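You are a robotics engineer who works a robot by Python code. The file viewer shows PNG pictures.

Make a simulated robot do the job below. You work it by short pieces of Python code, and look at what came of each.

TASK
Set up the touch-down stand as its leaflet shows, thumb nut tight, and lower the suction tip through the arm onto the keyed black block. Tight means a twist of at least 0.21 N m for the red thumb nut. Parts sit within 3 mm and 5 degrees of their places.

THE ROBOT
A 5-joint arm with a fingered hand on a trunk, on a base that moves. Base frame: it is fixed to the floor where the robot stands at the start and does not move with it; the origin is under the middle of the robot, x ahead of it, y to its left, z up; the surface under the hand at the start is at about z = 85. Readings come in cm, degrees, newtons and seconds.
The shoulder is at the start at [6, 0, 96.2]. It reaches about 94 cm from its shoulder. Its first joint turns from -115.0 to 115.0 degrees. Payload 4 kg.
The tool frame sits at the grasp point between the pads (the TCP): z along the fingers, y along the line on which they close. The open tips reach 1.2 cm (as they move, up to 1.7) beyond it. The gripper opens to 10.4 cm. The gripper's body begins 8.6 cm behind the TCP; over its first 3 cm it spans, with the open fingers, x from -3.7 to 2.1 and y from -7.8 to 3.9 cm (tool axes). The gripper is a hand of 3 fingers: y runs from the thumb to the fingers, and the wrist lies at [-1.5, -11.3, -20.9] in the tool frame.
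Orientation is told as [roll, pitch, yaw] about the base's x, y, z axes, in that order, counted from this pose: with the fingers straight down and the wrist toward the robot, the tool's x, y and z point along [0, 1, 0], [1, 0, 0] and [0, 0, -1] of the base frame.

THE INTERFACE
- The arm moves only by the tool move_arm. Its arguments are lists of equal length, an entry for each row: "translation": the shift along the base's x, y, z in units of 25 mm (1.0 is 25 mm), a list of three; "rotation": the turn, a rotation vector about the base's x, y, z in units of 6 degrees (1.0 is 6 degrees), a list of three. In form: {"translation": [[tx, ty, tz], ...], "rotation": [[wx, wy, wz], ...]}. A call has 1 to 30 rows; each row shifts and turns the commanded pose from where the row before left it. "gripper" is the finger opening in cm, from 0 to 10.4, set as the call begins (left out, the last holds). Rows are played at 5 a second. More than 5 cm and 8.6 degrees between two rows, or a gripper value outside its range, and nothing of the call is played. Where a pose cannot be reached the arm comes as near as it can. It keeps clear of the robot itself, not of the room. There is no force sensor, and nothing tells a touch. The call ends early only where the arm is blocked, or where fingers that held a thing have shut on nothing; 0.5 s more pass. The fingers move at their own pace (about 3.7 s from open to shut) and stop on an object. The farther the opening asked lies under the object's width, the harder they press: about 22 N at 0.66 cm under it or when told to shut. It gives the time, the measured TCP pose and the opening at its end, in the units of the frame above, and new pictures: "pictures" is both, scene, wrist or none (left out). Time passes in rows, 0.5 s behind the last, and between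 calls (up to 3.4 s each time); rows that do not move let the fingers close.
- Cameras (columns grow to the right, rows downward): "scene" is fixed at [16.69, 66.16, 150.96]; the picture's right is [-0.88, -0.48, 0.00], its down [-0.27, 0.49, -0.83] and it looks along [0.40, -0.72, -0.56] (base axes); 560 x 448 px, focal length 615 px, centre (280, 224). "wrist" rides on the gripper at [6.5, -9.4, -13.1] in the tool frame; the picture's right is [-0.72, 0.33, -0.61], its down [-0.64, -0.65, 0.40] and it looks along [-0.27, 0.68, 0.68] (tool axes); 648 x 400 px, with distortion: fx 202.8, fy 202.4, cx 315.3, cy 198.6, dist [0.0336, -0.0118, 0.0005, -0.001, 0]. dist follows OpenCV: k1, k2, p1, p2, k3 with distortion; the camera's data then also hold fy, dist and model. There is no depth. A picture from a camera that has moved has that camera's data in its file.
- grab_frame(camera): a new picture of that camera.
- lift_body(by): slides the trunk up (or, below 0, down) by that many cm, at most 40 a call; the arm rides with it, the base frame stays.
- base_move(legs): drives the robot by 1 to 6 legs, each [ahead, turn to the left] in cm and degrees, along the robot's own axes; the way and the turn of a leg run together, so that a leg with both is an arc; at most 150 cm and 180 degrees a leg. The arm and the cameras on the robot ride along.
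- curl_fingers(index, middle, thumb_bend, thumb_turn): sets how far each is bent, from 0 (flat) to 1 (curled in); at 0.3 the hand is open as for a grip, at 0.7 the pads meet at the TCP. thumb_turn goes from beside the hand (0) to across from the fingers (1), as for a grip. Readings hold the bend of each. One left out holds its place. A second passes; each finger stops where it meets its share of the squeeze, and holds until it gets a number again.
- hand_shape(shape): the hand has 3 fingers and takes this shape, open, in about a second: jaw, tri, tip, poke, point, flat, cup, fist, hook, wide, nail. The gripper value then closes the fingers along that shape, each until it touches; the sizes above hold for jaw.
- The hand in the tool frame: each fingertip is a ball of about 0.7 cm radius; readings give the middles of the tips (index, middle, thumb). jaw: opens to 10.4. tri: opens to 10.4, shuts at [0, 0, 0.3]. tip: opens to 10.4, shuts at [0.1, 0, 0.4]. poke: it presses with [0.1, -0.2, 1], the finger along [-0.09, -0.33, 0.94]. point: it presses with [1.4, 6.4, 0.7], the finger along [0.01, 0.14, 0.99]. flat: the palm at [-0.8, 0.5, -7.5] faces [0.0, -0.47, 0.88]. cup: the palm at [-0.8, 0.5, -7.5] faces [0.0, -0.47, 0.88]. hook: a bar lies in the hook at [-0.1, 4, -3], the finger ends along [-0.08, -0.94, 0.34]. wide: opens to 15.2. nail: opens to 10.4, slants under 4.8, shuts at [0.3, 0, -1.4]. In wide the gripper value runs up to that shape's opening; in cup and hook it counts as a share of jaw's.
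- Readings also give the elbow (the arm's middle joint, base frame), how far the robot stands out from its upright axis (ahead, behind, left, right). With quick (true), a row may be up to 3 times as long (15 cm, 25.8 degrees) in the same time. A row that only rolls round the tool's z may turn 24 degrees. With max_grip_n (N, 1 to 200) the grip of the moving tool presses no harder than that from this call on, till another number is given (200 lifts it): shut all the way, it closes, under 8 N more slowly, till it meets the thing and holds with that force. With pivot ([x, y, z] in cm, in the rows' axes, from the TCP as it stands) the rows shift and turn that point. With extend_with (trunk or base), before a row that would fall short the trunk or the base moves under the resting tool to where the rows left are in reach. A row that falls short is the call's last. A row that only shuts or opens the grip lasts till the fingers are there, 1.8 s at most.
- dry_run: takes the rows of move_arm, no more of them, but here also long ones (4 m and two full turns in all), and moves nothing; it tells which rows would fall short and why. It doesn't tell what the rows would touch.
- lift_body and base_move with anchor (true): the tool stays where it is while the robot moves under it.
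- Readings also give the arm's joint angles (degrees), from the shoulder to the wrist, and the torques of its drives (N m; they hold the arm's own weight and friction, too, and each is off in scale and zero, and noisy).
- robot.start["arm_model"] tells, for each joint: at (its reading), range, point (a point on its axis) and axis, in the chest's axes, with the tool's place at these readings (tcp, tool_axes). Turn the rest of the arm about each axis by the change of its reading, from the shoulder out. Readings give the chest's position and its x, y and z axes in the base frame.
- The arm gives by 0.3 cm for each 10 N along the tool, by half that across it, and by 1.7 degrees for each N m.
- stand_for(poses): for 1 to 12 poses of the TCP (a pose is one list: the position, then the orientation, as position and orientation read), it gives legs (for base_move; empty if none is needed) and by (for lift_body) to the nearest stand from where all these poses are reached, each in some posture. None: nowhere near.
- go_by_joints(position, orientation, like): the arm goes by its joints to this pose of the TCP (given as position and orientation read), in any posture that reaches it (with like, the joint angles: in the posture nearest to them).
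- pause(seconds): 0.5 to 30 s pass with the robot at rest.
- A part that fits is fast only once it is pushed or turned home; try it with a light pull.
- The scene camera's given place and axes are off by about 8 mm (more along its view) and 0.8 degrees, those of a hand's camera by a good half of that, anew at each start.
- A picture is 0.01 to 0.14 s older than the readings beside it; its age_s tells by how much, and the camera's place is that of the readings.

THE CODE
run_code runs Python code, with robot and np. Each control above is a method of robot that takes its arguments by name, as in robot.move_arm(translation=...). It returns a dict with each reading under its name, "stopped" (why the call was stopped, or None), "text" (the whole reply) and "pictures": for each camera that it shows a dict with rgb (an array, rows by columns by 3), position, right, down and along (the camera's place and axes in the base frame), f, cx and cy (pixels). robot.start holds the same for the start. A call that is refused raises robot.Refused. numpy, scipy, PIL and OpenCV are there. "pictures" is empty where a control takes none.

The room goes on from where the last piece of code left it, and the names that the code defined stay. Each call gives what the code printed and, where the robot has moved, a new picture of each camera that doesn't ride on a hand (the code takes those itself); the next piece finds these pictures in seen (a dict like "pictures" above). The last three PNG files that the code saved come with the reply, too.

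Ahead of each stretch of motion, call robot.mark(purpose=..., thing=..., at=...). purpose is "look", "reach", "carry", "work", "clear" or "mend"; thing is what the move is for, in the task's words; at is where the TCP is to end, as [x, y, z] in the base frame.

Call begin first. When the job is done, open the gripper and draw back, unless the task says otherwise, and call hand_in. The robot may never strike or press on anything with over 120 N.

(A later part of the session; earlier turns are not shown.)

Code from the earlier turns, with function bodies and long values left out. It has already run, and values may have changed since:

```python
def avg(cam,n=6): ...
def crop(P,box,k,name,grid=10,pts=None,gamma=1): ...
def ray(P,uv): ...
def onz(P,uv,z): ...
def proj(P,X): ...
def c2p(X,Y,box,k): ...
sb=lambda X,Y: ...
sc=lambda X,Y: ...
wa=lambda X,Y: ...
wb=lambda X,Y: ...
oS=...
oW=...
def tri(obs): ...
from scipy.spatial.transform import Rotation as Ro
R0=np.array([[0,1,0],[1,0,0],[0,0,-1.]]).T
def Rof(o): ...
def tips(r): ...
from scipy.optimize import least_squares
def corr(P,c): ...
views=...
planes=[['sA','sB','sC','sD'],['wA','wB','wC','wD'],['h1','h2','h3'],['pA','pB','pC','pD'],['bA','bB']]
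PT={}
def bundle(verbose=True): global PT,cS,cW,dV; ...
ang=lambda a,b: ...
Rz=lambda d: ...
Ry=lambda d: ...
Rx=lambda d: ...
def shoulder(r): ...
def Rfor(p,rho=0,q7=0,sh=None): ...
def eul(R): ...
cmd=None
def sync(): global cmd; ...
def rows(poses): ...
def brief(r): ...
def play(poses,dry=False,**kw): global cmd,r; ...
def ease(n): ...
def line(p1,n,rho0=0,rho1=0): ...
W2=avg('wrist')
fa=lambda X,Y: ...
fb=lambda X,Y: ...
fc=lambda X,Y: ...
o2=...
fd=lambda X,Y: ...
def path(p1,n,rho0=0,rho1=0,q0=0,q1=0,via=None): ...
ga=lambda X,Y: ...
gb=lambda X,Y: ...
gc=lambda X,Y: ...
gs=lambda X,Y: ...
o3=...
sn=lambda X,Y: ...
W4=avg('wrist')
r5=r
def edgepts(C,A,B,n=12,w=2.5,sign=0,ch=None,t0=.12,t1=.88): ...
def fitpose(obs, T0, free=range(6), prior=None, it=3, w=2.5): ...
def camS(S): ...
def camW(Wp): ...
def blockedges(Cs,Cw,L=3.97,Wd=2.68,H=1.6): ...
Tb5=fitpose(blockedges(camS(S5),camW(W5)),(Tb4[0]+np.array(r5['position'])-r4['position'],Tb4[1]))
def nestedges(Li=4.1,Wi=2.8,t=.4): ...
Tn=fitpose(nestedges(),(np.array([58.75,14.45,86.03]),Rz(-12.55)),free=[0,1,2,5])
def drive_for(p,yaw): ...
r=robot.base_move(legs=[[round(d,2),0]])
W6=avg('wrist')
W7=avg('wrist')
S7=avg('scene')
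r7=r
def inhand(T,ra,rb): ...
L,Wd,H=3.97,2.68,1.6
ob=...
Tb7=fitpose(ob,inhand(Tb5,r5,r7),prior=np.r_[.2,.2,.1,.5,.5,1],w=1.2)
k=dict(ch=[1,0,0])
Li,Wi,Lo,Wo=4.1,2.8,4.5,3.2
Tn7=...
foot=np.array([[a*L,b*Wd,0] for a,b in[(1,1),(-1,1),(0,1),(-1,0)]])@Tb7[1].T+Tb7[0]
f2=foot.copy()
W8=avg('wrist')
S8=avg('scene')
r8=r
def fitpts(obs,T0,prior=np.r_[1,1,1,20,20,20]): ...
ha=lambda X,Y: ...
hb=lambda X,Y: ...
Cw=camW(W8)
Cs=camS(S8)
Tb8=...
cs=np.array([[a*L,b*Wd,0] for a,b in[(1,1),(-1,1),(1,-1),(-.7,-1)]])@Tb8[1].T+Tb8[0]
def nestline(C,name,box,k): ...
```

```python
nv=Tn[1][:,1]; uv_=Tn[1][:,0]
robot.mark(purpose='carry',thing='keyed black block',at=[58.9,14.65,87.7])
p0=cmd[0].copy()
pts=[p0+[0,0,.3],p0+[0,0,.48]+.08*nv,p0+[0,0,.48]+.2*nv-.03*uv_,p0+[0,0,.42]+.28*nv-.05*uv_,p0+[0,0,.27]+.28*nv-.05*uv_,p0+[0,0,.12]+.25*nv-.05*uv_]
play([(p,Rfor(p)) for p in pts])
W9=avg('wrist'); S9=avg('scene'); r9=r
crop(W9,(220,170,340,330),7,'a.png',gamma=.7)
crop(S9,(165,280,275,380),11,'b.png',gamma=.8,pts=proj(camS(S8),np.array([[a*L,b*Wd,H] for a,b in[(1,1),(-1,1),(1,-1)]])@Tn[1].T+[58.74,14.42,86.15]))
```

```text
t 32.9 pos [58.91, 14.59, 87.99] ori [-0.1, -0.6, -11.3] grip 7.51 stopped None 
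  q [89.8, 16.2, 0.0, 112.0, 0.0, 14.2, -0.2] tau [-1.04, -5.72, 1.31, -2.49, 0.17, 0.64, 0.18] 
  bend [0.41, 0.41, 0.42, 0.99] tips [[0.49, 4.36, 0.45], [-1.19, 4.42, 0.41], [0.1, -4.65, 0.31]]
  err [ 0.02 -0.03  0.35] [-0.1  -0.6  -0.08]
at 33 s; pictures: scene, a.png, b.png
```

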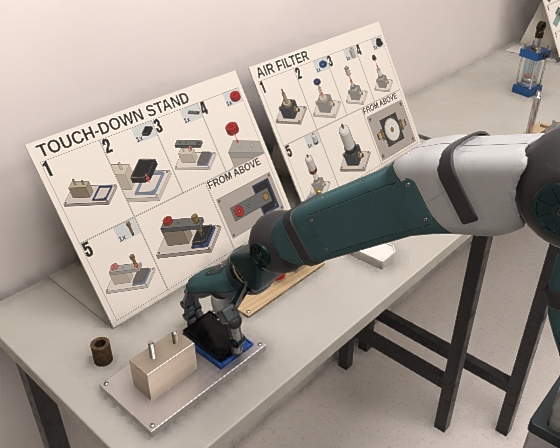

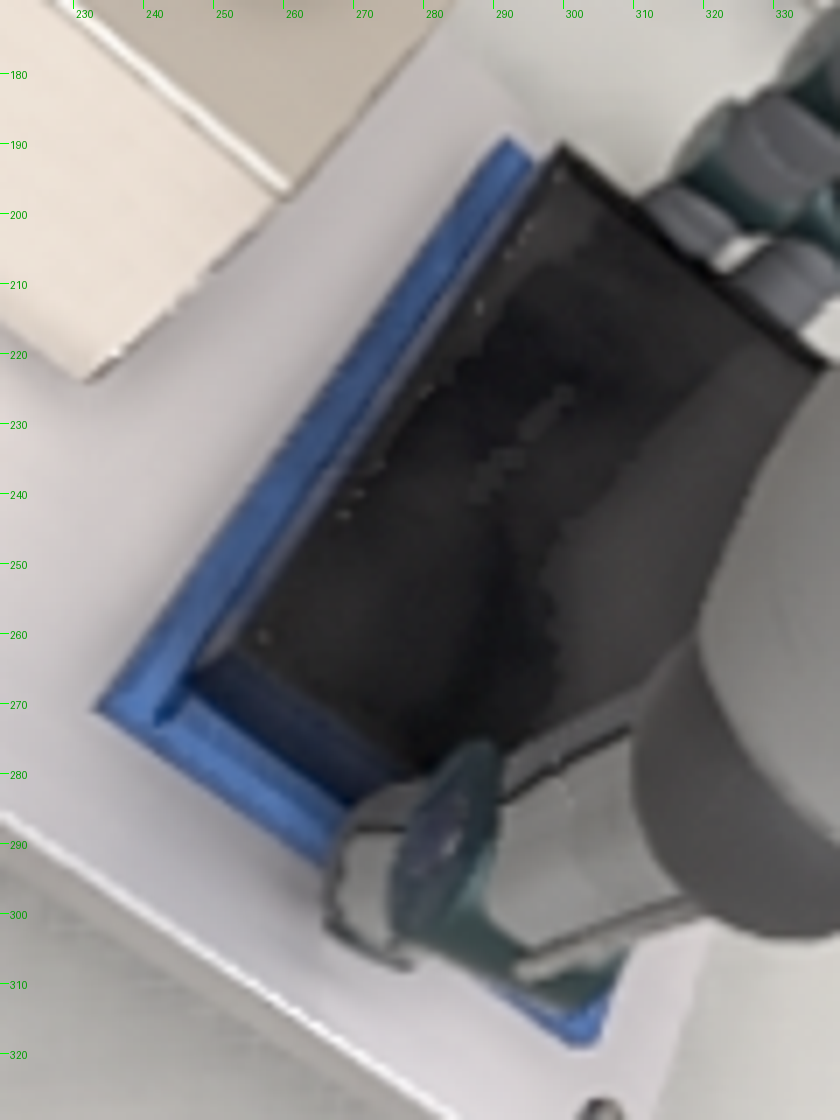

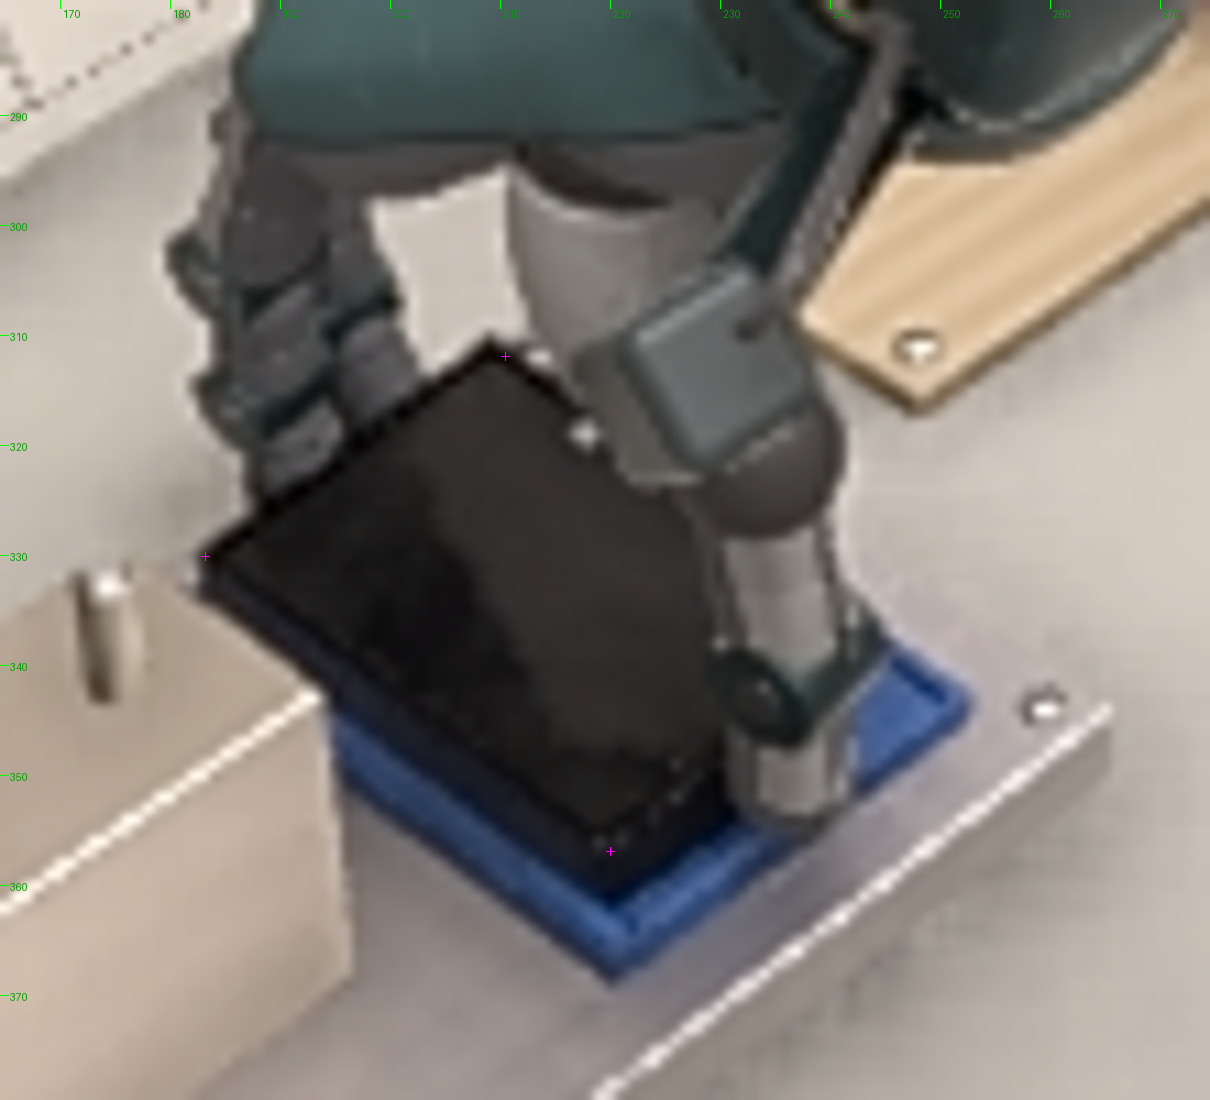

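```python
robot.mark(purpose='clear',thing='keyed black block',at=[58.9,14.6,95])
p0=cmd[0].copy()
play([(p,Rfor(p)) for p in [p0+[0,-.03,.2],p0+[0,-.05,.35],p0+[0,-.05,.4]]],gripper=9.0)
play(path([59.5,13.0,95.5],8,via=[p0+[0,0,5]]))
W10=avg('wrist'); S10=avg('scene'); r10=r
crop(W10,(170,150,350,360),6,'a.png',gamma=.7)
crop(S10,(165,280,275,380),11,'b.png',gamma=.7,pts=proj(camS(S8),np.array([[a*L,b*Wd,H] for a,b in[(1,1),(-1,1),(1,-1)]])@Tn[1].T+[58.74,14.42,86.15]))
```

```text
t 34.0 pos [58.9, 14.68, 87.85] ori [-0.1, 0.1, -11.3] grip 9.14 stopped None 
  q [89.8, 16.3, 0.0, 111.8, 0.0, 15.0, -0.1] tau [-1.1, -8.84, 1.5, -6.29, 0.09, -0.27, 0.34] 
  bend [0.34, 0.34, 0.36, 0.98] tips [[0.62, 5.3, 0.43], [-1.09, 5.27, 0.38], [0.03, -5.4, 0.31]]
  err [ 0.01  0.11 -0.19] [-0.1   0.1  -0.05]
t 36.0 pos [59.3, 13.02, 95.32] ori [0.1, 0.0, -12.9] grip 8.89 stopped None 
  q [91.2, 12.0, 0.0, 104.2, 0.0, 26.7, 0.1] tau [-0.77, -8.9, 1.19, -6.4, 0.18, -0.47, 0.2] 
  bend [0.35, 0.35, 0.37, 0.98] tips [[0.65, 5.18, 0.39], [-1.18, 5.26, 0.33], [0.08, -5.23, 0.3]]
  err [-0.2   0.02 -0.18] [ 0.1   0.   -0.03]
at 36 s; pictures: scene, a.png, b.png
```

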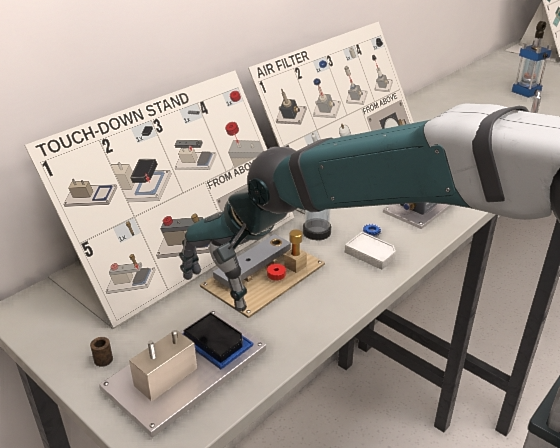

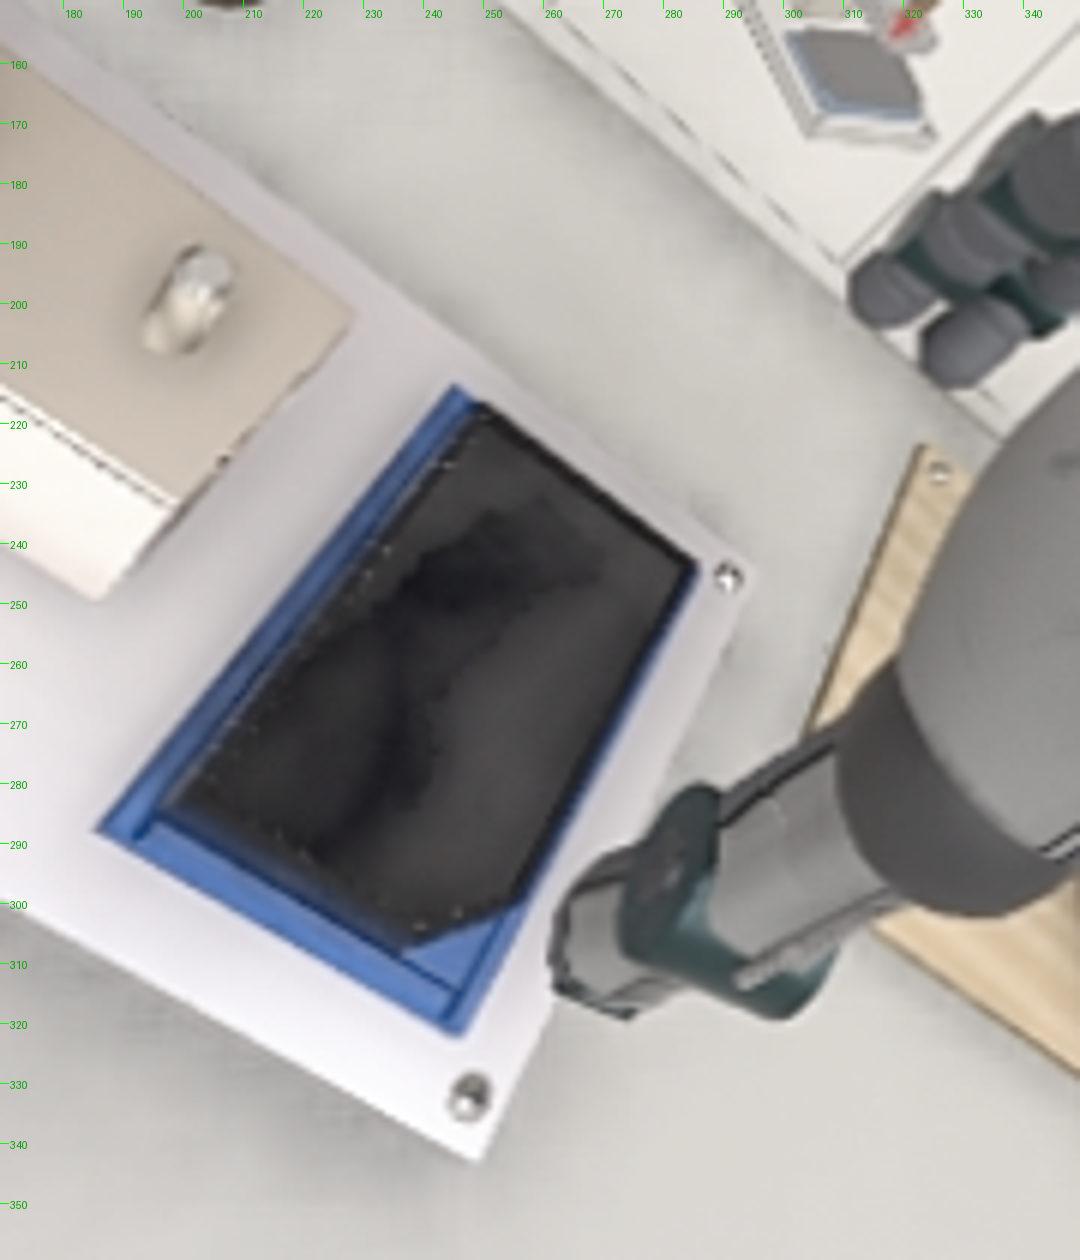

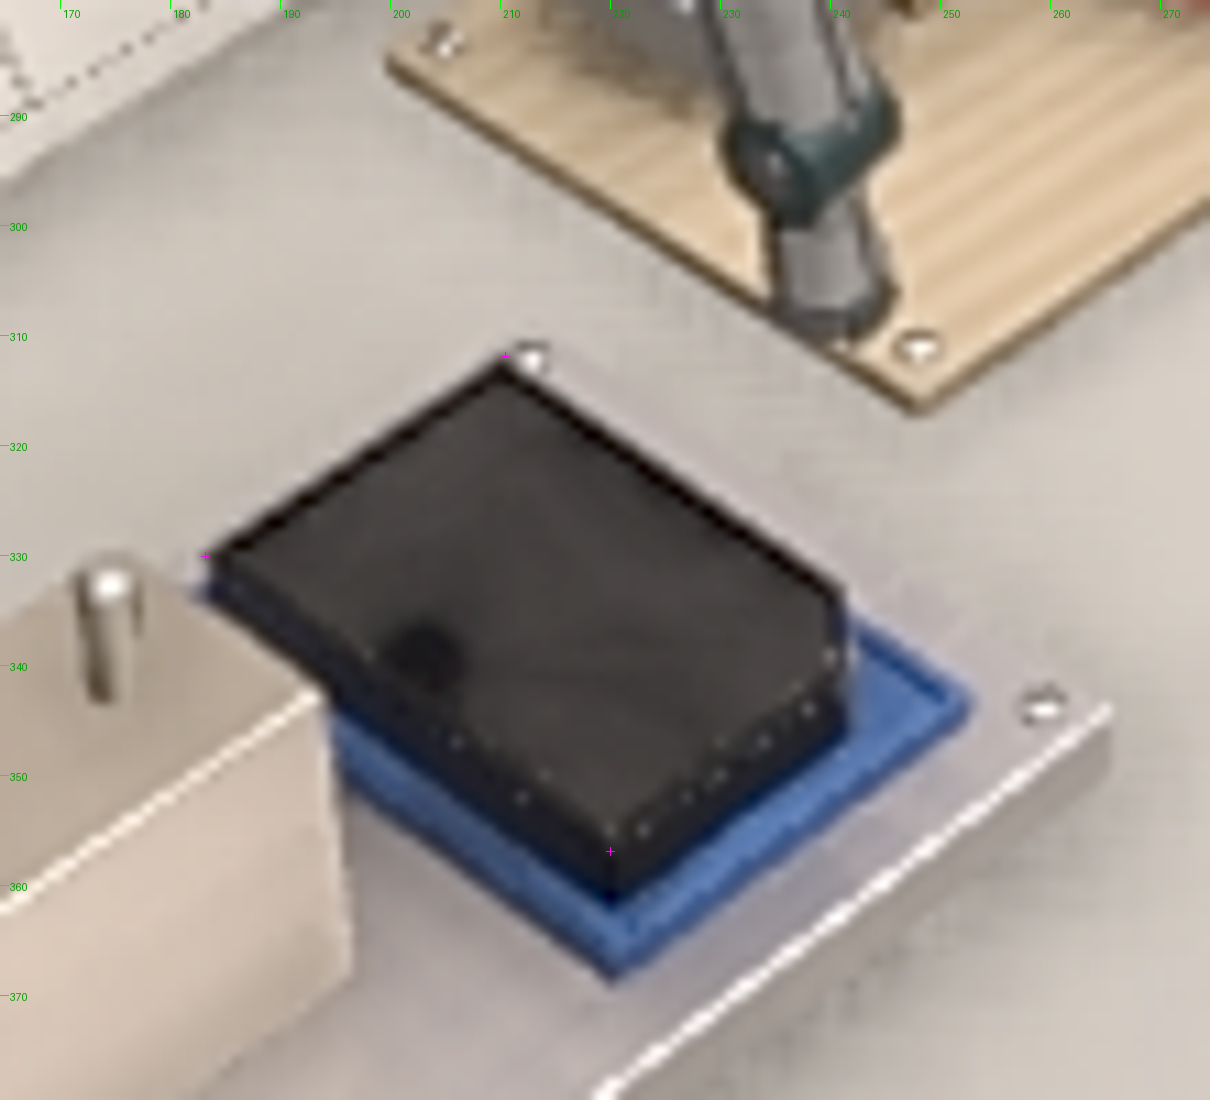

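```python
crop(W10,(70,110,240,260),9,'a.png')
crop(W7,(130,65,290,235),9,'b.png')
crop(W6,(300,260,460,380),10,'c.png')
```

```text
at 36 s; pictures: a.png, b.png, c.png
```

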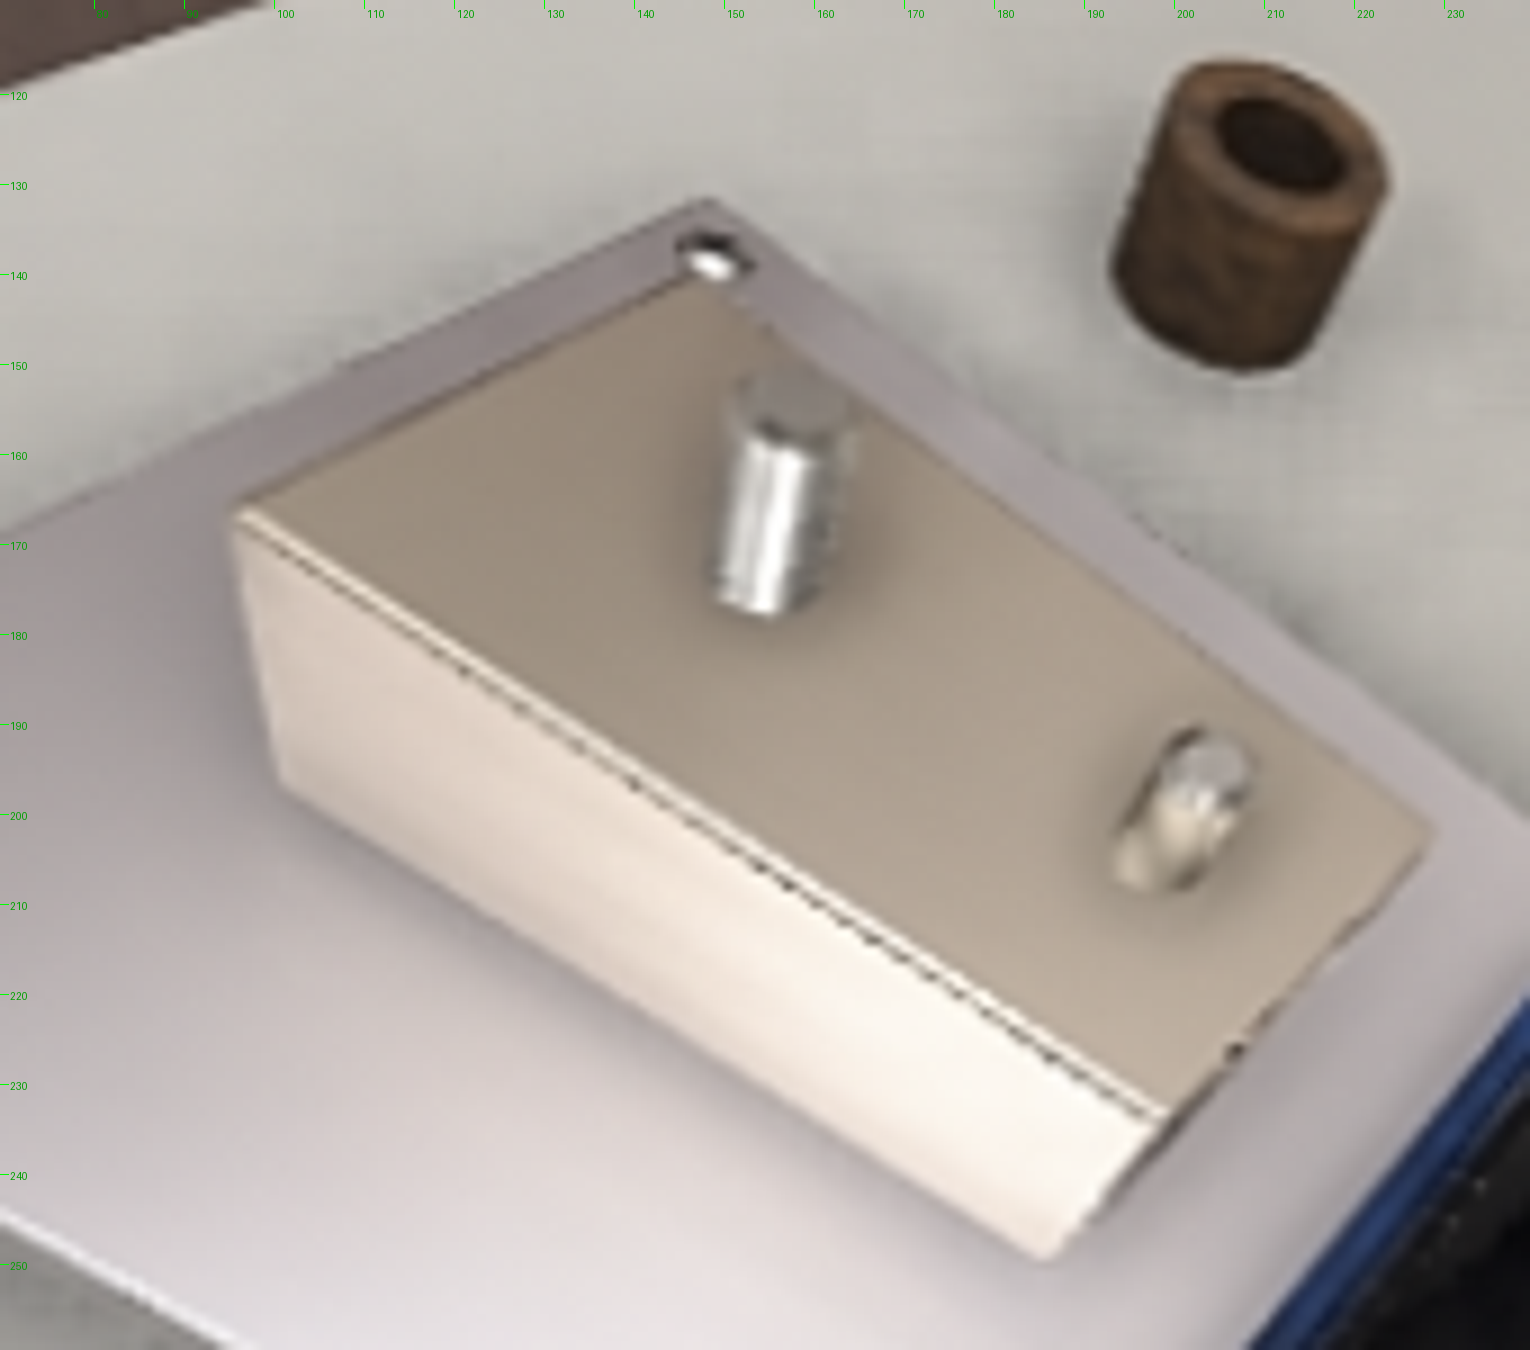

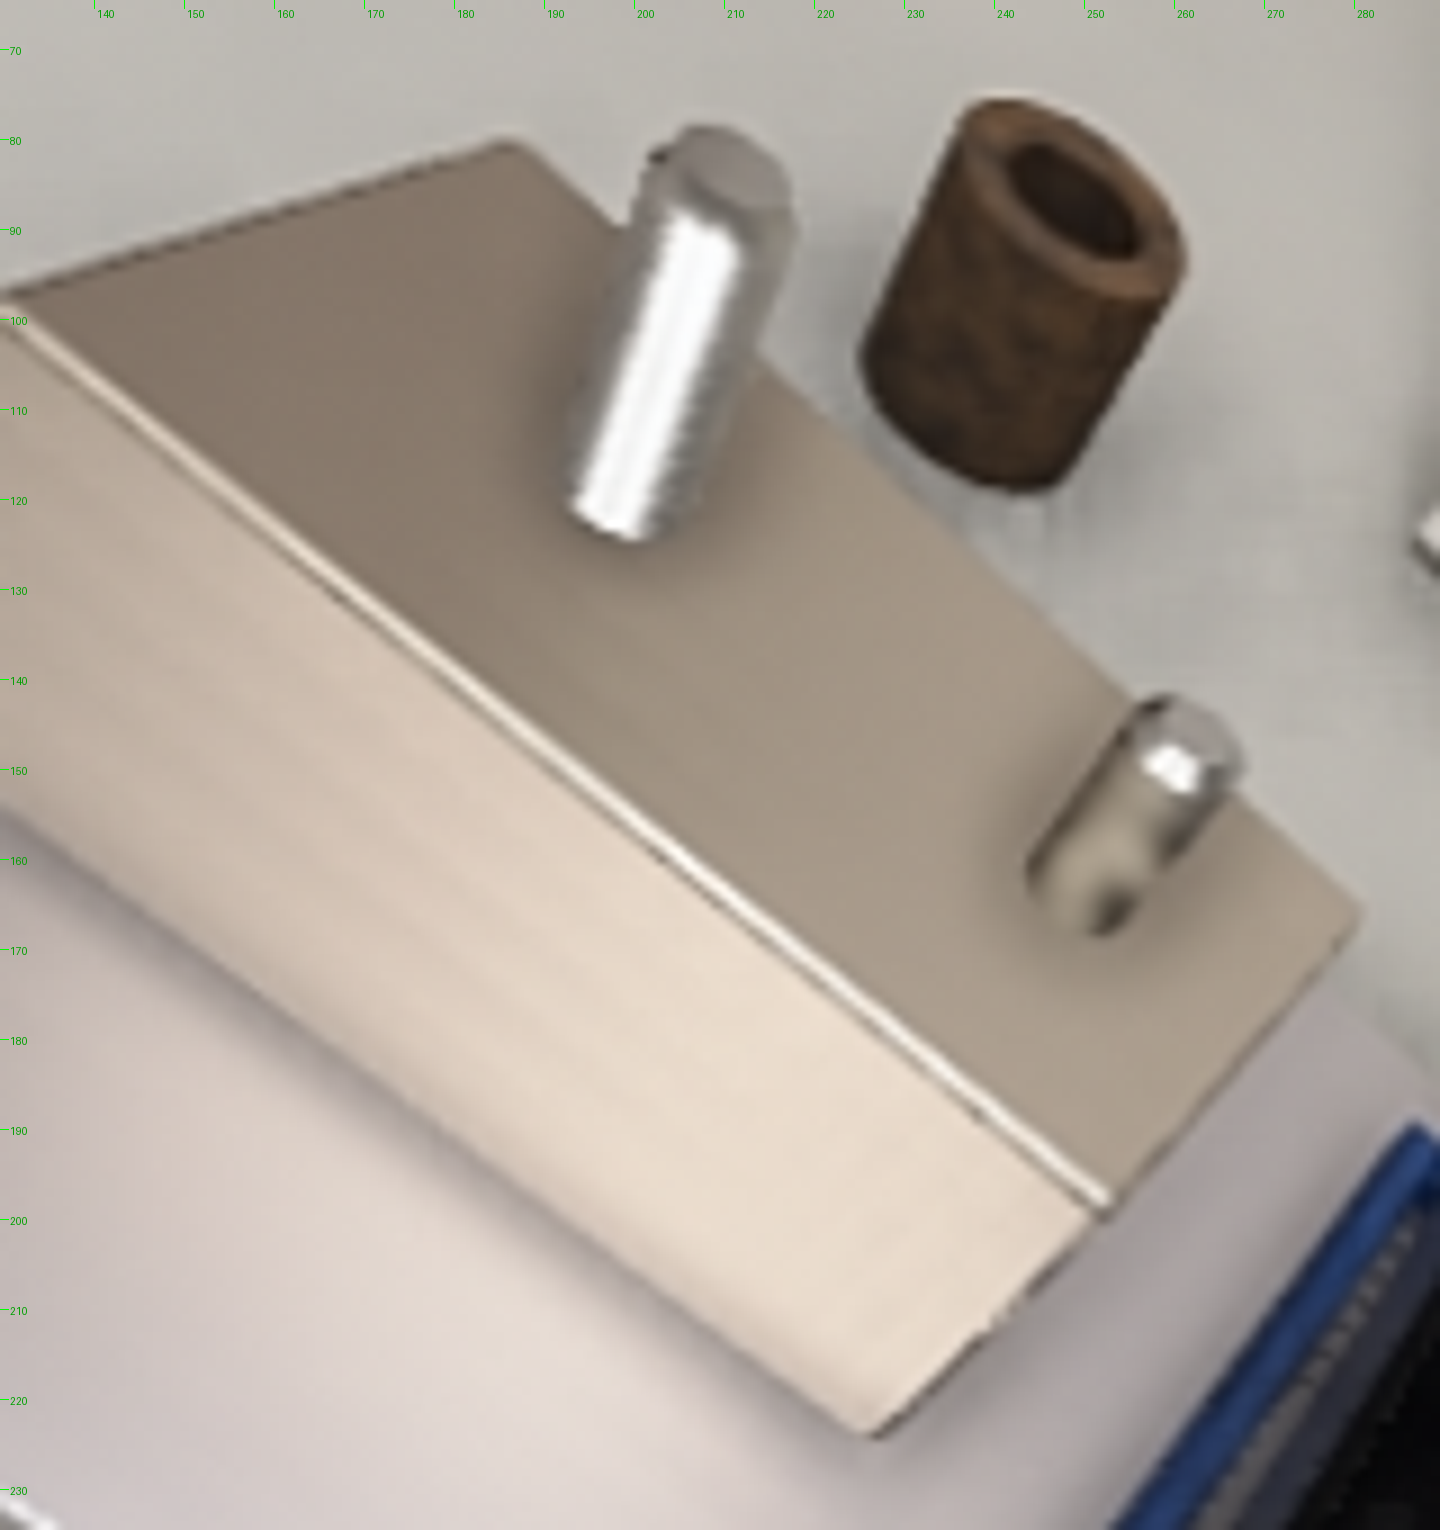

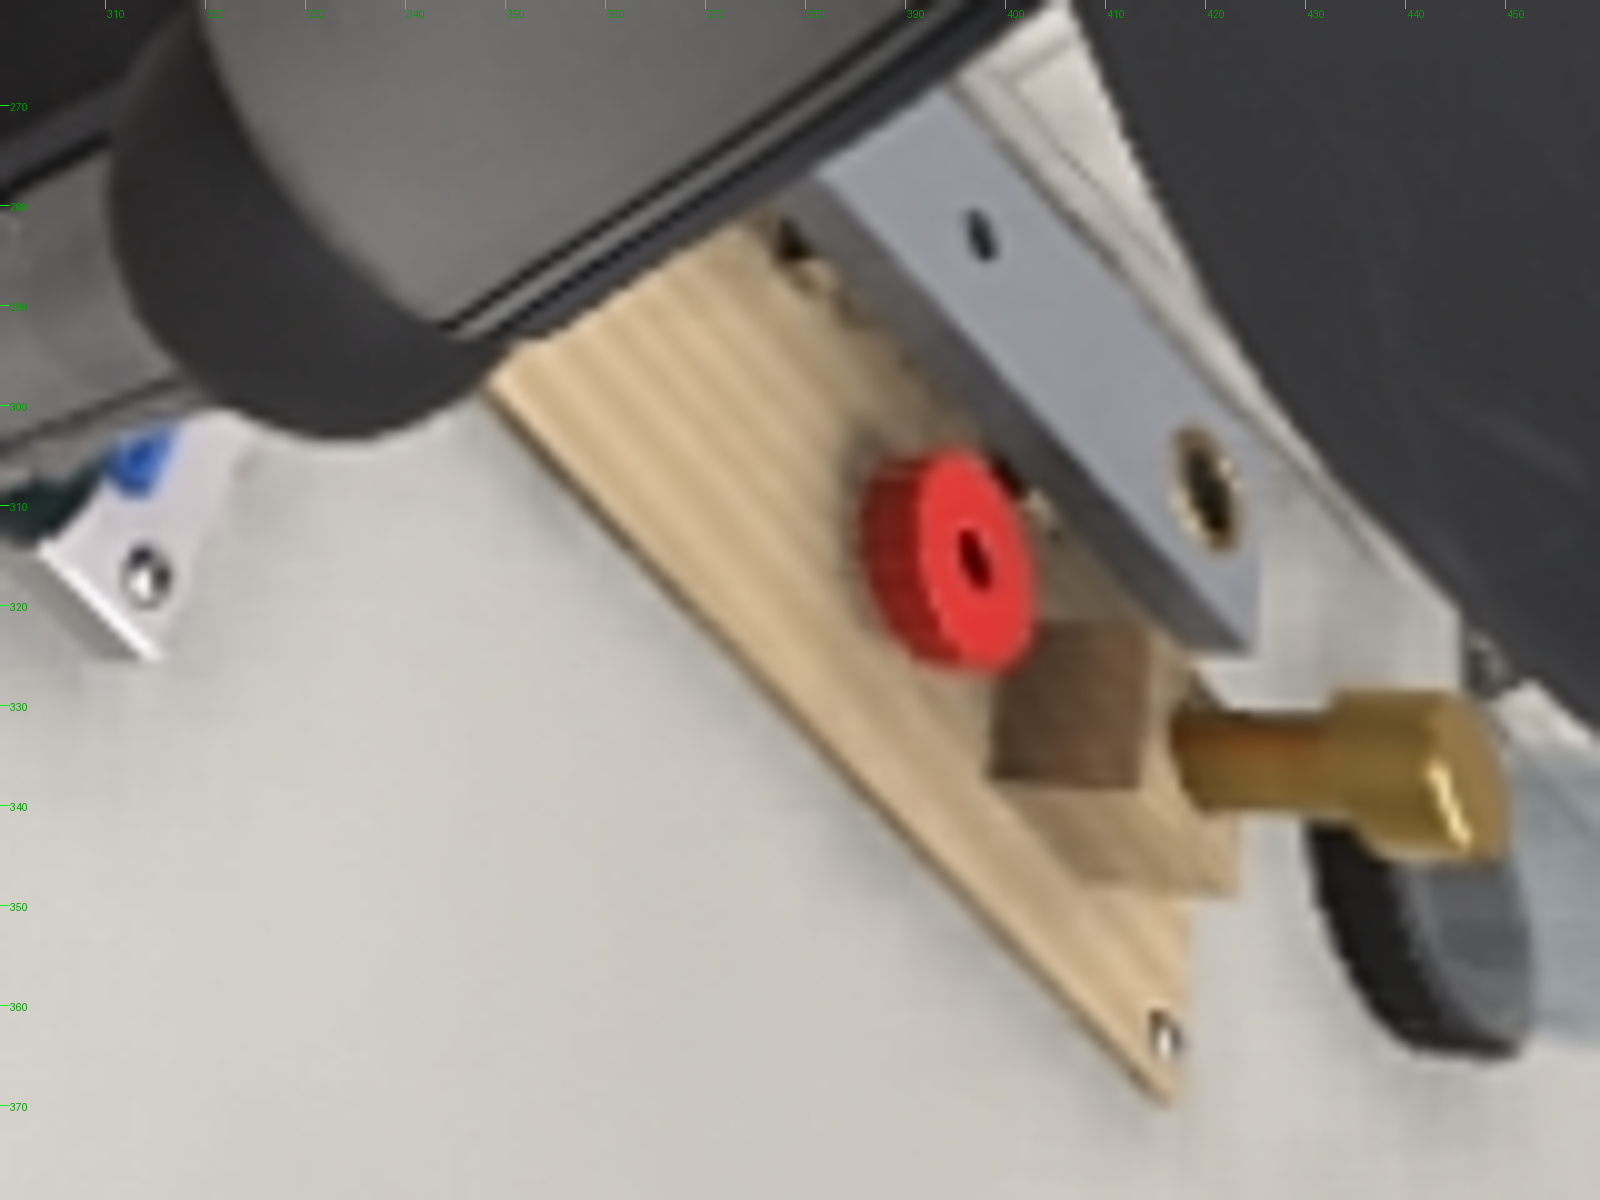

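```python
def bundle(verbose=True):
    global cS,cW,PT,dV
    names=sorted({k for v in views for k in v['o']})
    X0=[]
    for k in names:
        ob=[((camS if v['cam']=='s' else camW)(v['P']),v['o'][k]) for v in views if k in v['o']]
        X0.append(PT[k] if k in PT else (tri(ob)[0] if len(ob)>1 else onz(*ob[0],86)))
    X0=np.array(X0); nv=len(views)
    def cams(x): return [corr(v['P'],x[:6]) if v['cam']=='s' else corr(corr(v['P'],x[12+6*i:18+6*i]),x[6:12]) for i,v in enumerate(views)]
    def res(x,show=False):
        X=dict(zip(names,x[12+6*nv:].reshape(-1,3))); r=[x[:6]/[.8,.8,1.2,.8,.8,.8],x[6:12]/[.45,.45,.7,.45,.45,.45],(x[12:12+6*nv].reshape(-1,6)/[.07,.07,.07,.08,.08,.08]).ravel(),(x[12+6*nv:]-X0.ravel())/50]
        for i,(v,C) in enumerate(zip(views,cams(x))):
            ks=list(v['o'])
            if ks:
                e=proj(C,np.array([X[k] for k in ks]))-np.array([v['o'][k] for k in ks]); r.append(e.ravel()/.4)
                if show: print(i,v['cam'],x[12+6*i:18+6*i],'rms',np.sqrt((e**2).mean()).round(2),{k:q.round(1).tolist() for k,q in zip(ks,e) if np.abs(q).max()>.7})
            for Xk,uv,sg in v.get('known',[]):
                e=proj(C if v['cam']=='s' else corr(v['P'],x[6:12]),Xk)[0]-uv; r.append(e/sg/1.3)
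        for pl in planes:
            z=np.array([X[k][2] for k in pl if k in X]); r.append((z-z.mean())/.02)
        return np.concatenate(r)
    sol=least_squares(res,np.r_[cS,cW,np.zeros(6*nv),X0.ravel()],loss='soft_l1',f_scale=2)
    x=sol.x; cS,cW=x[:6],x[6:12]; PT=dict(zip(names,x[12+6*nv:].reshape(-1,3)))
    for v,C in zip(views,cams(x)): v['C']=C
    sd=np.sqrt(np.diag(np.linalg.inv(sol.jac.T@sol.jac)))
    if verbose:
        res(x,True); print('cS',cS,sd[:6]);print('cW',cW,sd[6:12])
        print('; '.join(f'{k} {PT[k]}' for k in names))
ia=lambda X,Y:c2p(X,Y,(70,110),9); ib=lambda X,Y:c2p(X,Y,(130,65),9); ic=lambda X,Y:c2p(X,Y,(300,260),10); id_=lambda X,Y:c2p(X,Y,(170,150),6); f3=lambda X,Y:c2p(X,Y,(0,0),3)
o10={'sA':ia(713,256),'pB':ia(230,514),'pD':ia(1438,827),'pC':ia(1165,1125),'pC0':ia(1048,1266),'pB0':ia(279,788),'stud':ia(797,402),'pin':ia(1213,762),'bush':ia(1281,144),
'sC':id_(469,1097),'sD':id_(728,577),'wA':id_(938,472),'kB':id_(483,399),'kA':id_(702,565),'kE':id_(522,900),'kD':id_(418,942)}
o7={'pA':ib(516,137),'pD':ib(1366,908),'pC':ib(1108,1212),'pC0':ib(873,1445),'stud':ib(727,167),'pin':ib(1196,733),'bush':ib(1073,201),'lfB':ib(1408,543)}
o6={'sC':ic(147,575),'h2':ic(981,236),'h3':ic(1207,489),'nut':ic(975,560),'wC':ic(1164,1035),'tip':ic(1470,770),'sB':f3(595,615),'sA':f3(772,498),'aR':ic(1256,658),'aR0':ic(1183,655)}
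oS.update({'bush':sc(119,385),'pB0':sc(527,849),'kB':hb(205,556),'kA':hb(503,355),'kE':hb(846,590),'aR':sb(905,254)}); oW.update({'bush':wa(703,117),'aR':wb(1130,918),'aL':wb(608,381),'aLf':wb(803,210),'aRf':wb(1278,718)}); o2['bush']=fa(1066,87)
oS.update({'aL':sb(357,602),'aLf':sb(205,515),'aRf':sb(752,172),'aL0':sb(360,660)}); o3.update({'aL':ga(1586,778),'aLf':ga(1676,674),'aL0':ga(1533,826)}); o2.update({'aL':fb(1013,576),'aLf':fb(1172,468)})
o10.pop('kD'); o6.pop('aR0')
for v in views: v['o'].pop('eC',None)
planes[2]=['h1','h2','h3','aR','aL','aLf','aRf']; planes[-1]=['i1','i2','pC0','pB0']
views+= [dict(P=W6,cam='w',o=o6),dict(P=W7,cam='w',o=o7),dict(P=W10,cam='w',o=o10)]
bundle()
print(ang(PT['sC'],PT['sB']),ang(PT['sD'],PT['sA']),ang(PT['h3'],PT['h1']),ang(PT['pin'],PT['stud']),ang(PT['aR'],PT['aL']),ang(PT['aRf'],PT['aLf']))
Rs=Rz(-12.7)
for k in('h1','h2','h3','aR','aL','aLf','aRf','aL0','nut','tip','lfB'): print(k,(PT[k]-PT['h2'])@Rs)
for k in('stud','pA','pB','pC','pD','kA','kB'): print(k,(PT[k]-PT['pin'])@Rs)
```

```text
0 s [-0. -0. -0. -0.  0. -0.] rms 0.27 {'pin': [-0.1, -0.7], 'i2': [-1.0, -0.0], 'pB0': [1.0, 0.3], 'aRf': [0.9, 0.1]}
1 w [-0.    0.02  0.03  0.02  0.01 -0.05] rms 0.23 {}
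2 w [-0.04 -0.   -0.05 -0.01 -0.04 -0.05] rms 0.22 {'bB': [0.8, 0.5]}
3 w [-0.02 -0.02  0.04 -0.02 -0.02  0.02] rms 0.28 {'i1': [0.8, -0.4], 'pC0': [-0.8, 0.3]}
4 w [ 0.01 -0.01 -0.03 -0.    0.    0.02] rms 0.15 {}
5 w [-0.01  0.02  0.05  0.04  0.01  0.04] rms 0.27 {'lfB': [0.1, -0.8]}
6 w [ 0.07  0.06 -0.04 -0.05  0.05  0.02] rms 0.2 {}
cS [-1.02  0.15 -0.    0.52 -0.97 -0.58] [0.26 0.23 0.2  0.14 0.17 0.12]
cW [ 0.39 -0.1   0.05  0.29  0.27 -0.07] [0.06 0.07 0.13 0.13 0.11 0.12]
aL [63.75  3.39 87.65]; aL0 [63.8   3.3  86.29]; aLf [67.66  2.52 87.64]; aR [ 60.45 -11.08  87.65]; aRf [ 64.36 -12.03  87.65]; bA [54.8  0.7 86.6]; bB [55.28  6.05 86.6 ]; bC [47.33  6.66 86.6 ]; bC0 [47.27  6.7  84.99]; bD [47.01  2.52 86.6 ]; bE [48.08  1.21 86.6 ]; bush [71.59 24.62 88.22]; h1 [65.2   0.54 87.65]; h2 [64.34 -3.18 87.65]; h3 [ 62.82 -10.02  87.65]; i1 [63.37 16.19 86.05]; i2 [62.17 11.   86.06]; kA [62.14 10.9  87.66]; kB [63.24 16.25 87.78]; kE [55.54 12.44 87.64]; lfB [74.73 19.19 85.24]; lfT [ 89.1   15.84 111.37]; nut [59.24 -3.95 87.02]; pA [63.62 26.89 91.02]; pB [59.8  27.7  91.03]; pB0 [59.83 27.76 86.06]; pC [58.09 20.09 91.03]; pC0 [58.11 20.07 86.07]; pD [61.89 19.24 91.04]; pin [60.35 21.27 93.05]; sA [67.21 28.52 86.12]; sB [57.26 30.75 86.12]; sC [52.96 11.69 86.12]; sD [62.9   9.45 86.12]; stud [61.21 24.96 93.79]; tip [57.82 -8.03 92.49]; wA [68.57  3.69 85.52]; wB [58.59  5.91 85.52]; wC [ 54.74 -11.24  85.52]; wD [ 64.71 -13.43  85.52]
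77.29712832130174 77.2832885045116 77.3234224433673 76.85383455666492 77.13220820054437 77.25476176205305
h1 [0.01 3.82 0.  ]
h2 [0. 0. 0.]
h3 [ 0.02 -7.   -0.  ]
aR [-2.06 -8.56  0.  ]
aL [-2.02  6.28  0.  ]
aLf [ 1.98  6.29 -0.01]
aRf [ 1.97 -8.63  0.  ]
aL0 [-1.95  6.21 -1.36]
nut [-4.81 -1.87 -0.63]
tip [-5.3  -6.16  4.84]
lfB [ 5.22 24.11 -2.42]
stud [0.03 3.79 0.74]
pA [ 1.96  6.2  -2.02]
pB [-1.94  6.15 -2.01]
pC [-1.94 -1.65 -2.01]
pD [ 1.95 -1.65 -2.01]
kA [ 4.03 -9.72 -5.38]
kB [ 3.93 -4.26 -5.27]
at 36 s; pictures: none, as the robot has not moved
```

```python
U,N=Rs[:,0],Rs[:,1]; Z=np.array([0,0,1.])
G=PT['h2']+0.05*N+0.05*U; G[2]=87.45
robot.mark(purpose='reach',thing='arm',at=G.round(2).tolist())
d=drive_for(G,-12.6); print(d)
r=robot.base_move(legs=[[round(d,2),0]]); brief(r); print(r['robot x, y, heading'],eul(Rfor(G)))
sync()
P=path(G+[0,0,2.6],10,via=[G+[0,0,7.5]]); play(P,gripper=4.9)
W11=avg('wrist'); S11=avg('scene'); r11=r
crop(W11,(200,130,440,360),6,'a.png',pts=proj(camW(W11),np.array([PT[k] for k in('h1','h2','h3','aL','aLf','nut','wA','wB','aL0')])))
crop(S11,(200,205,310,300),11,'b.png',pts=proj(camS(S11),tips(r)))
print((tips(r)-PT['h2'])@Rs)
```

```text
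-14.958142183959954
t 37.4 pos [56.37, -1.49, 95.49] ori [0.0, 0.0, -12.9] grip 8.89 stopped None 
  q [91.2, 12.0, 0.0, 104.3, 0.0, 26.7, 0.1] tau [-0.16, -8.8, 1.32, -6.83, 0.17, -0.43, 0.25] 
  bend [0.35, 0.35, 0.37, 0.98] tips [[0.65, 5.18, 0.39], [-1.18, 5.26, 0.33], [0.08, -5.23, 0.3]]
[1.07, 3.11, 78.2] [  0.     0.   -12.68]
t 39.7 pos [64.42, -3.38, 89.92] ori [0.2, 0.0, -12.9] grip 4.8 stopped None 
  q [91.0, 28.3, 0.0, 89.9, 0.0, 24.7, 0.3] tau [-1.5, -12.69, 1.04, -6.63, 0.11, -0.52, 0.32] 
  bend [0.51, 0.51, 0.51, 1.0] tips [[0.56, 3.09, 0.41], [-1.16, 3.24, 0.41], [-0.04, -3.16, 0.3]]
  err [ 0.02 -0.23 -0.13] [ 0.2   0.   -0.22]
[[ 3.21  0.38  1.86]
 [ 3.36 -1.34  1.86]
 [-3.04 -0.2   1.97]]
at 40 s; pictures: scene, a.png, b.png
```

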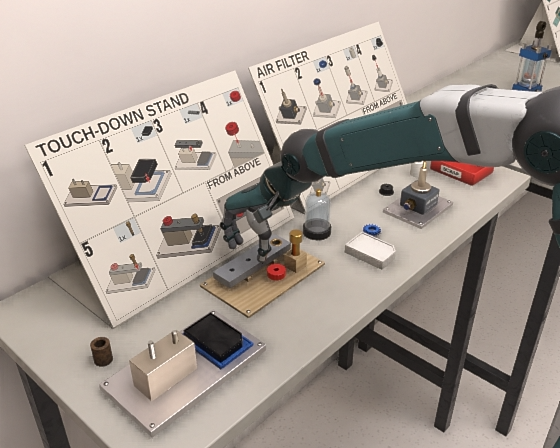

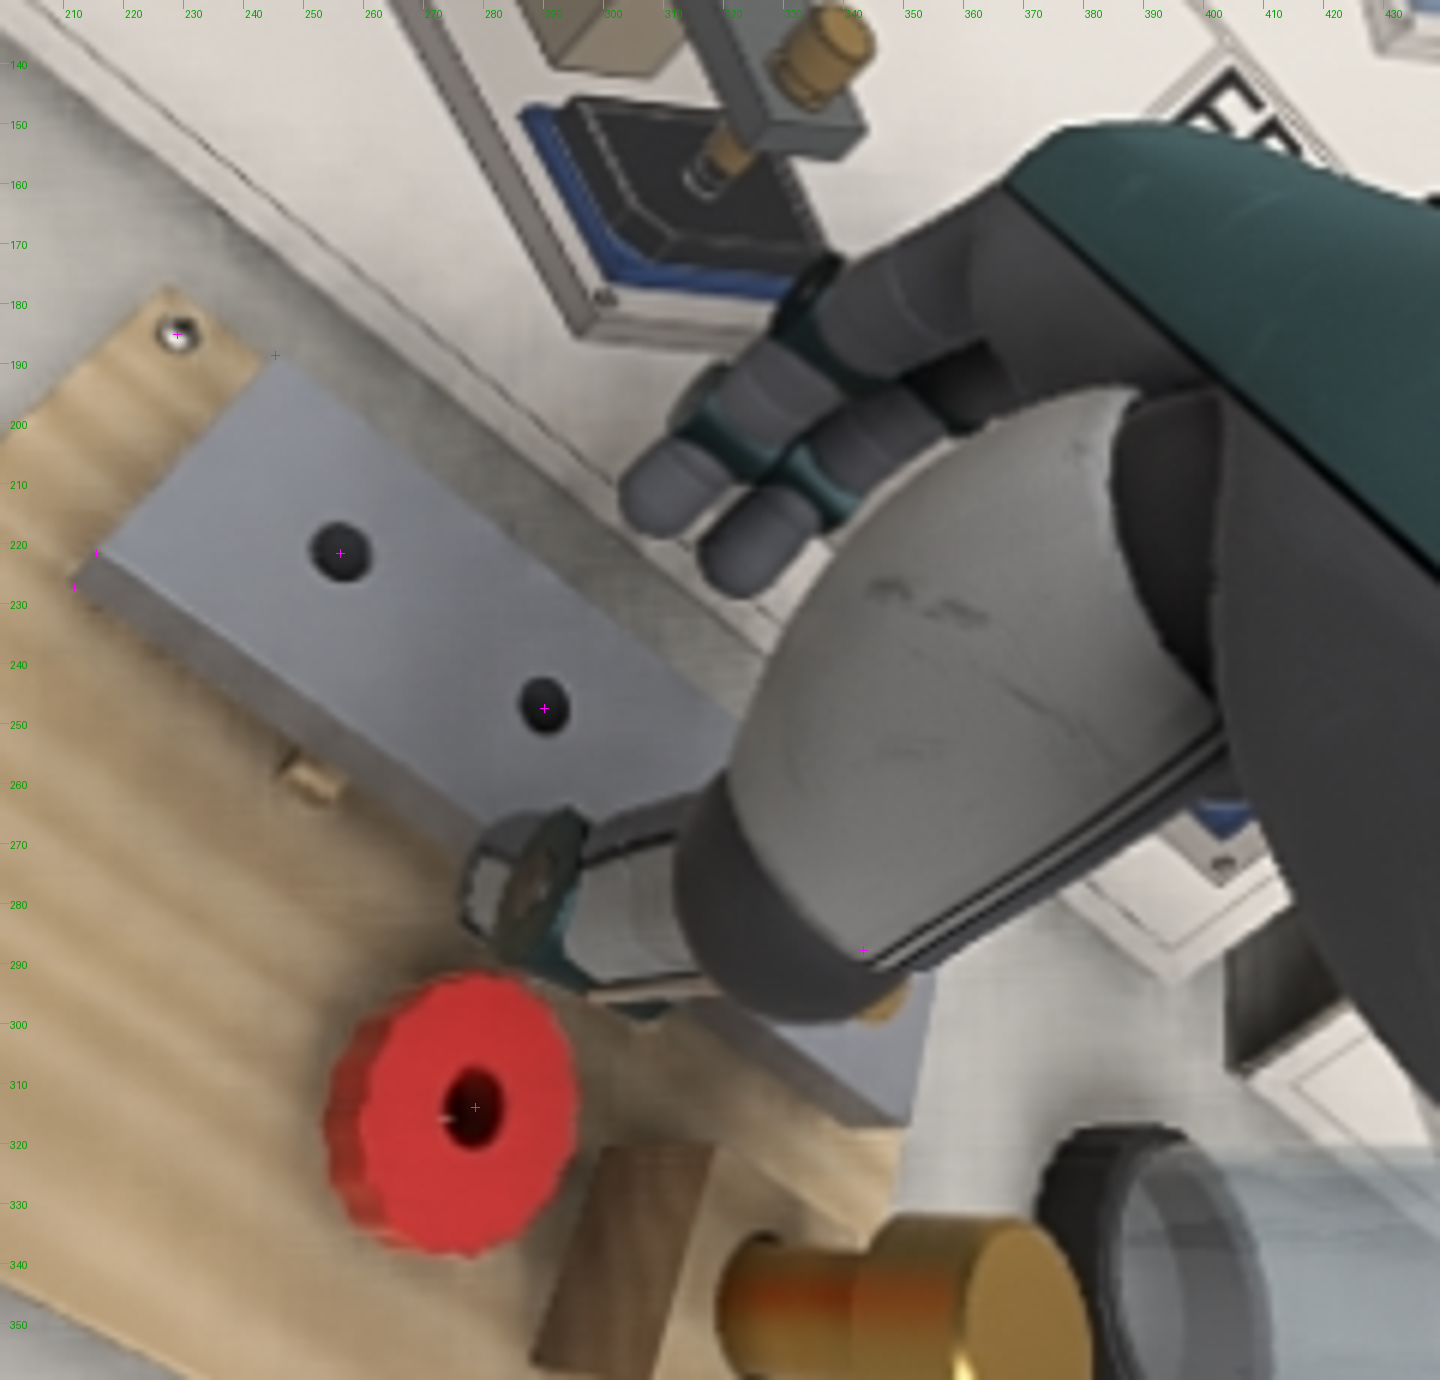

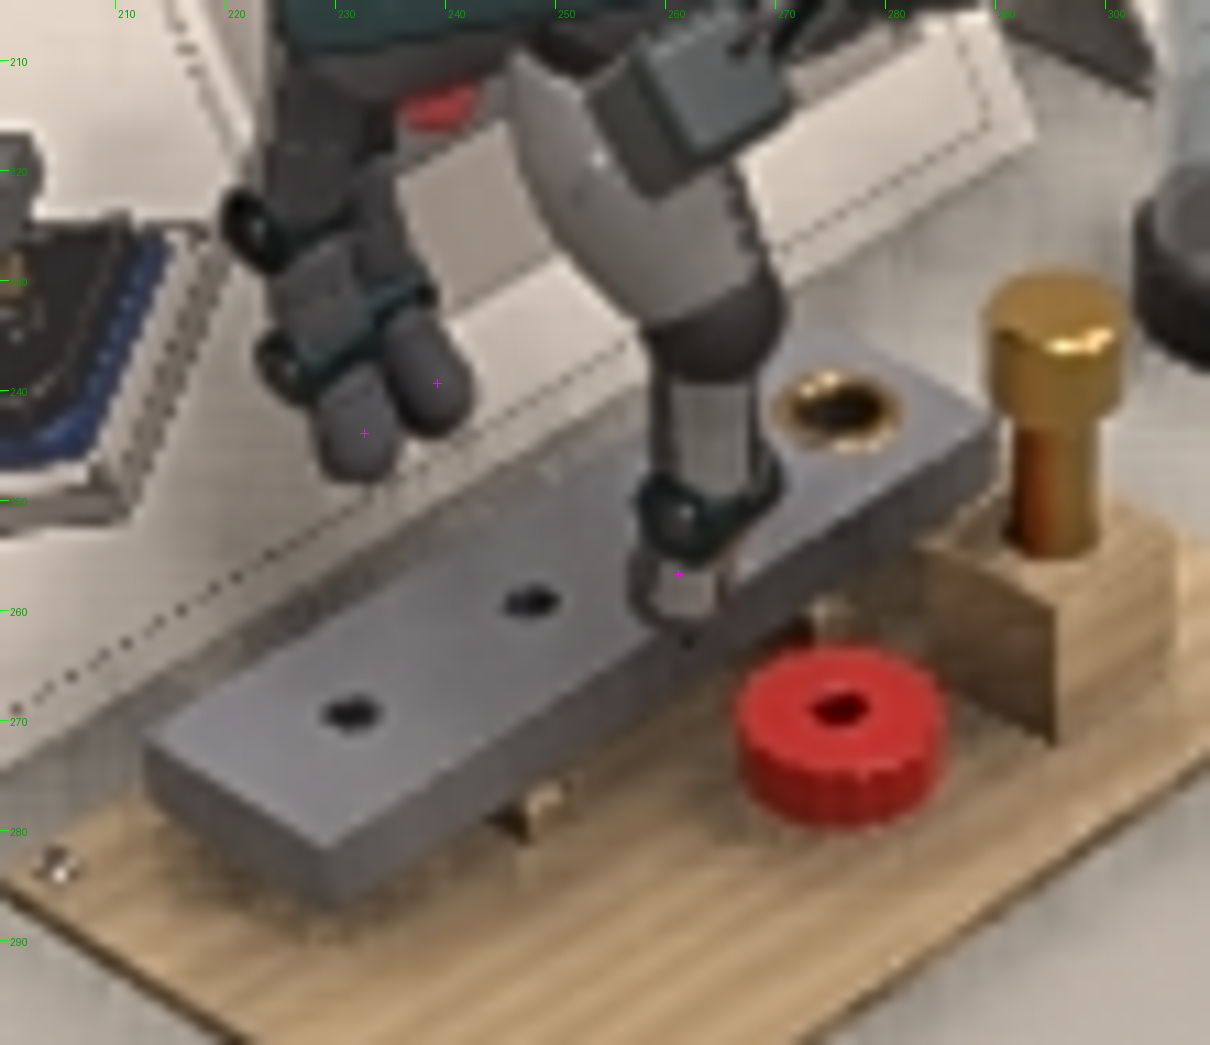

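```python
sync()
play(path(G,5,via=[G+[0,0,1.5]]))
print((tips(r)-PT['h2'])@Rs)
S12=avg('scene');W12=avg('wrist'); r12=r
crop(W12,(200,130,440,360),6,'a.png',pts=proj(camW(W12),np.array([PT[k] for k in('h1','h2','h3','aL','aLf','nut','wA','wB','aL0')])))
crop(S12,(200,205,310,300),11,'b.png',pts=proj(camS(S11),tips(r)))
```

```text
t 41.0 pos [64.45, -3.03, 87.4] ori [0.1, 0.0, -12.6] grip 4.8 stopped None 
  q [90.9, 29.9, 0.0, 91.7, 0.0, 21.3, 0.0] tau [-1.19, -13.51, 1.28, -6.65, 0.13, -0.42, 0.28] 
  bend [0.51, 0.51, 0.51, 1.0] tips [[0.56, 3.09, 0.41], [-1.16, 3.24, 0.41], [-0.04, -3.16, 0.3]]
  err [ 0.05  0.12 -0.05] [ 0.1   0.   -0.09]
[[ 3.16  0.74 -0.66]
 [ 3.31 -0.98 -0.66]
 [-3.09  0.13 -0.55]]
at 41 s; pictures: scene, a.png, b.png
```

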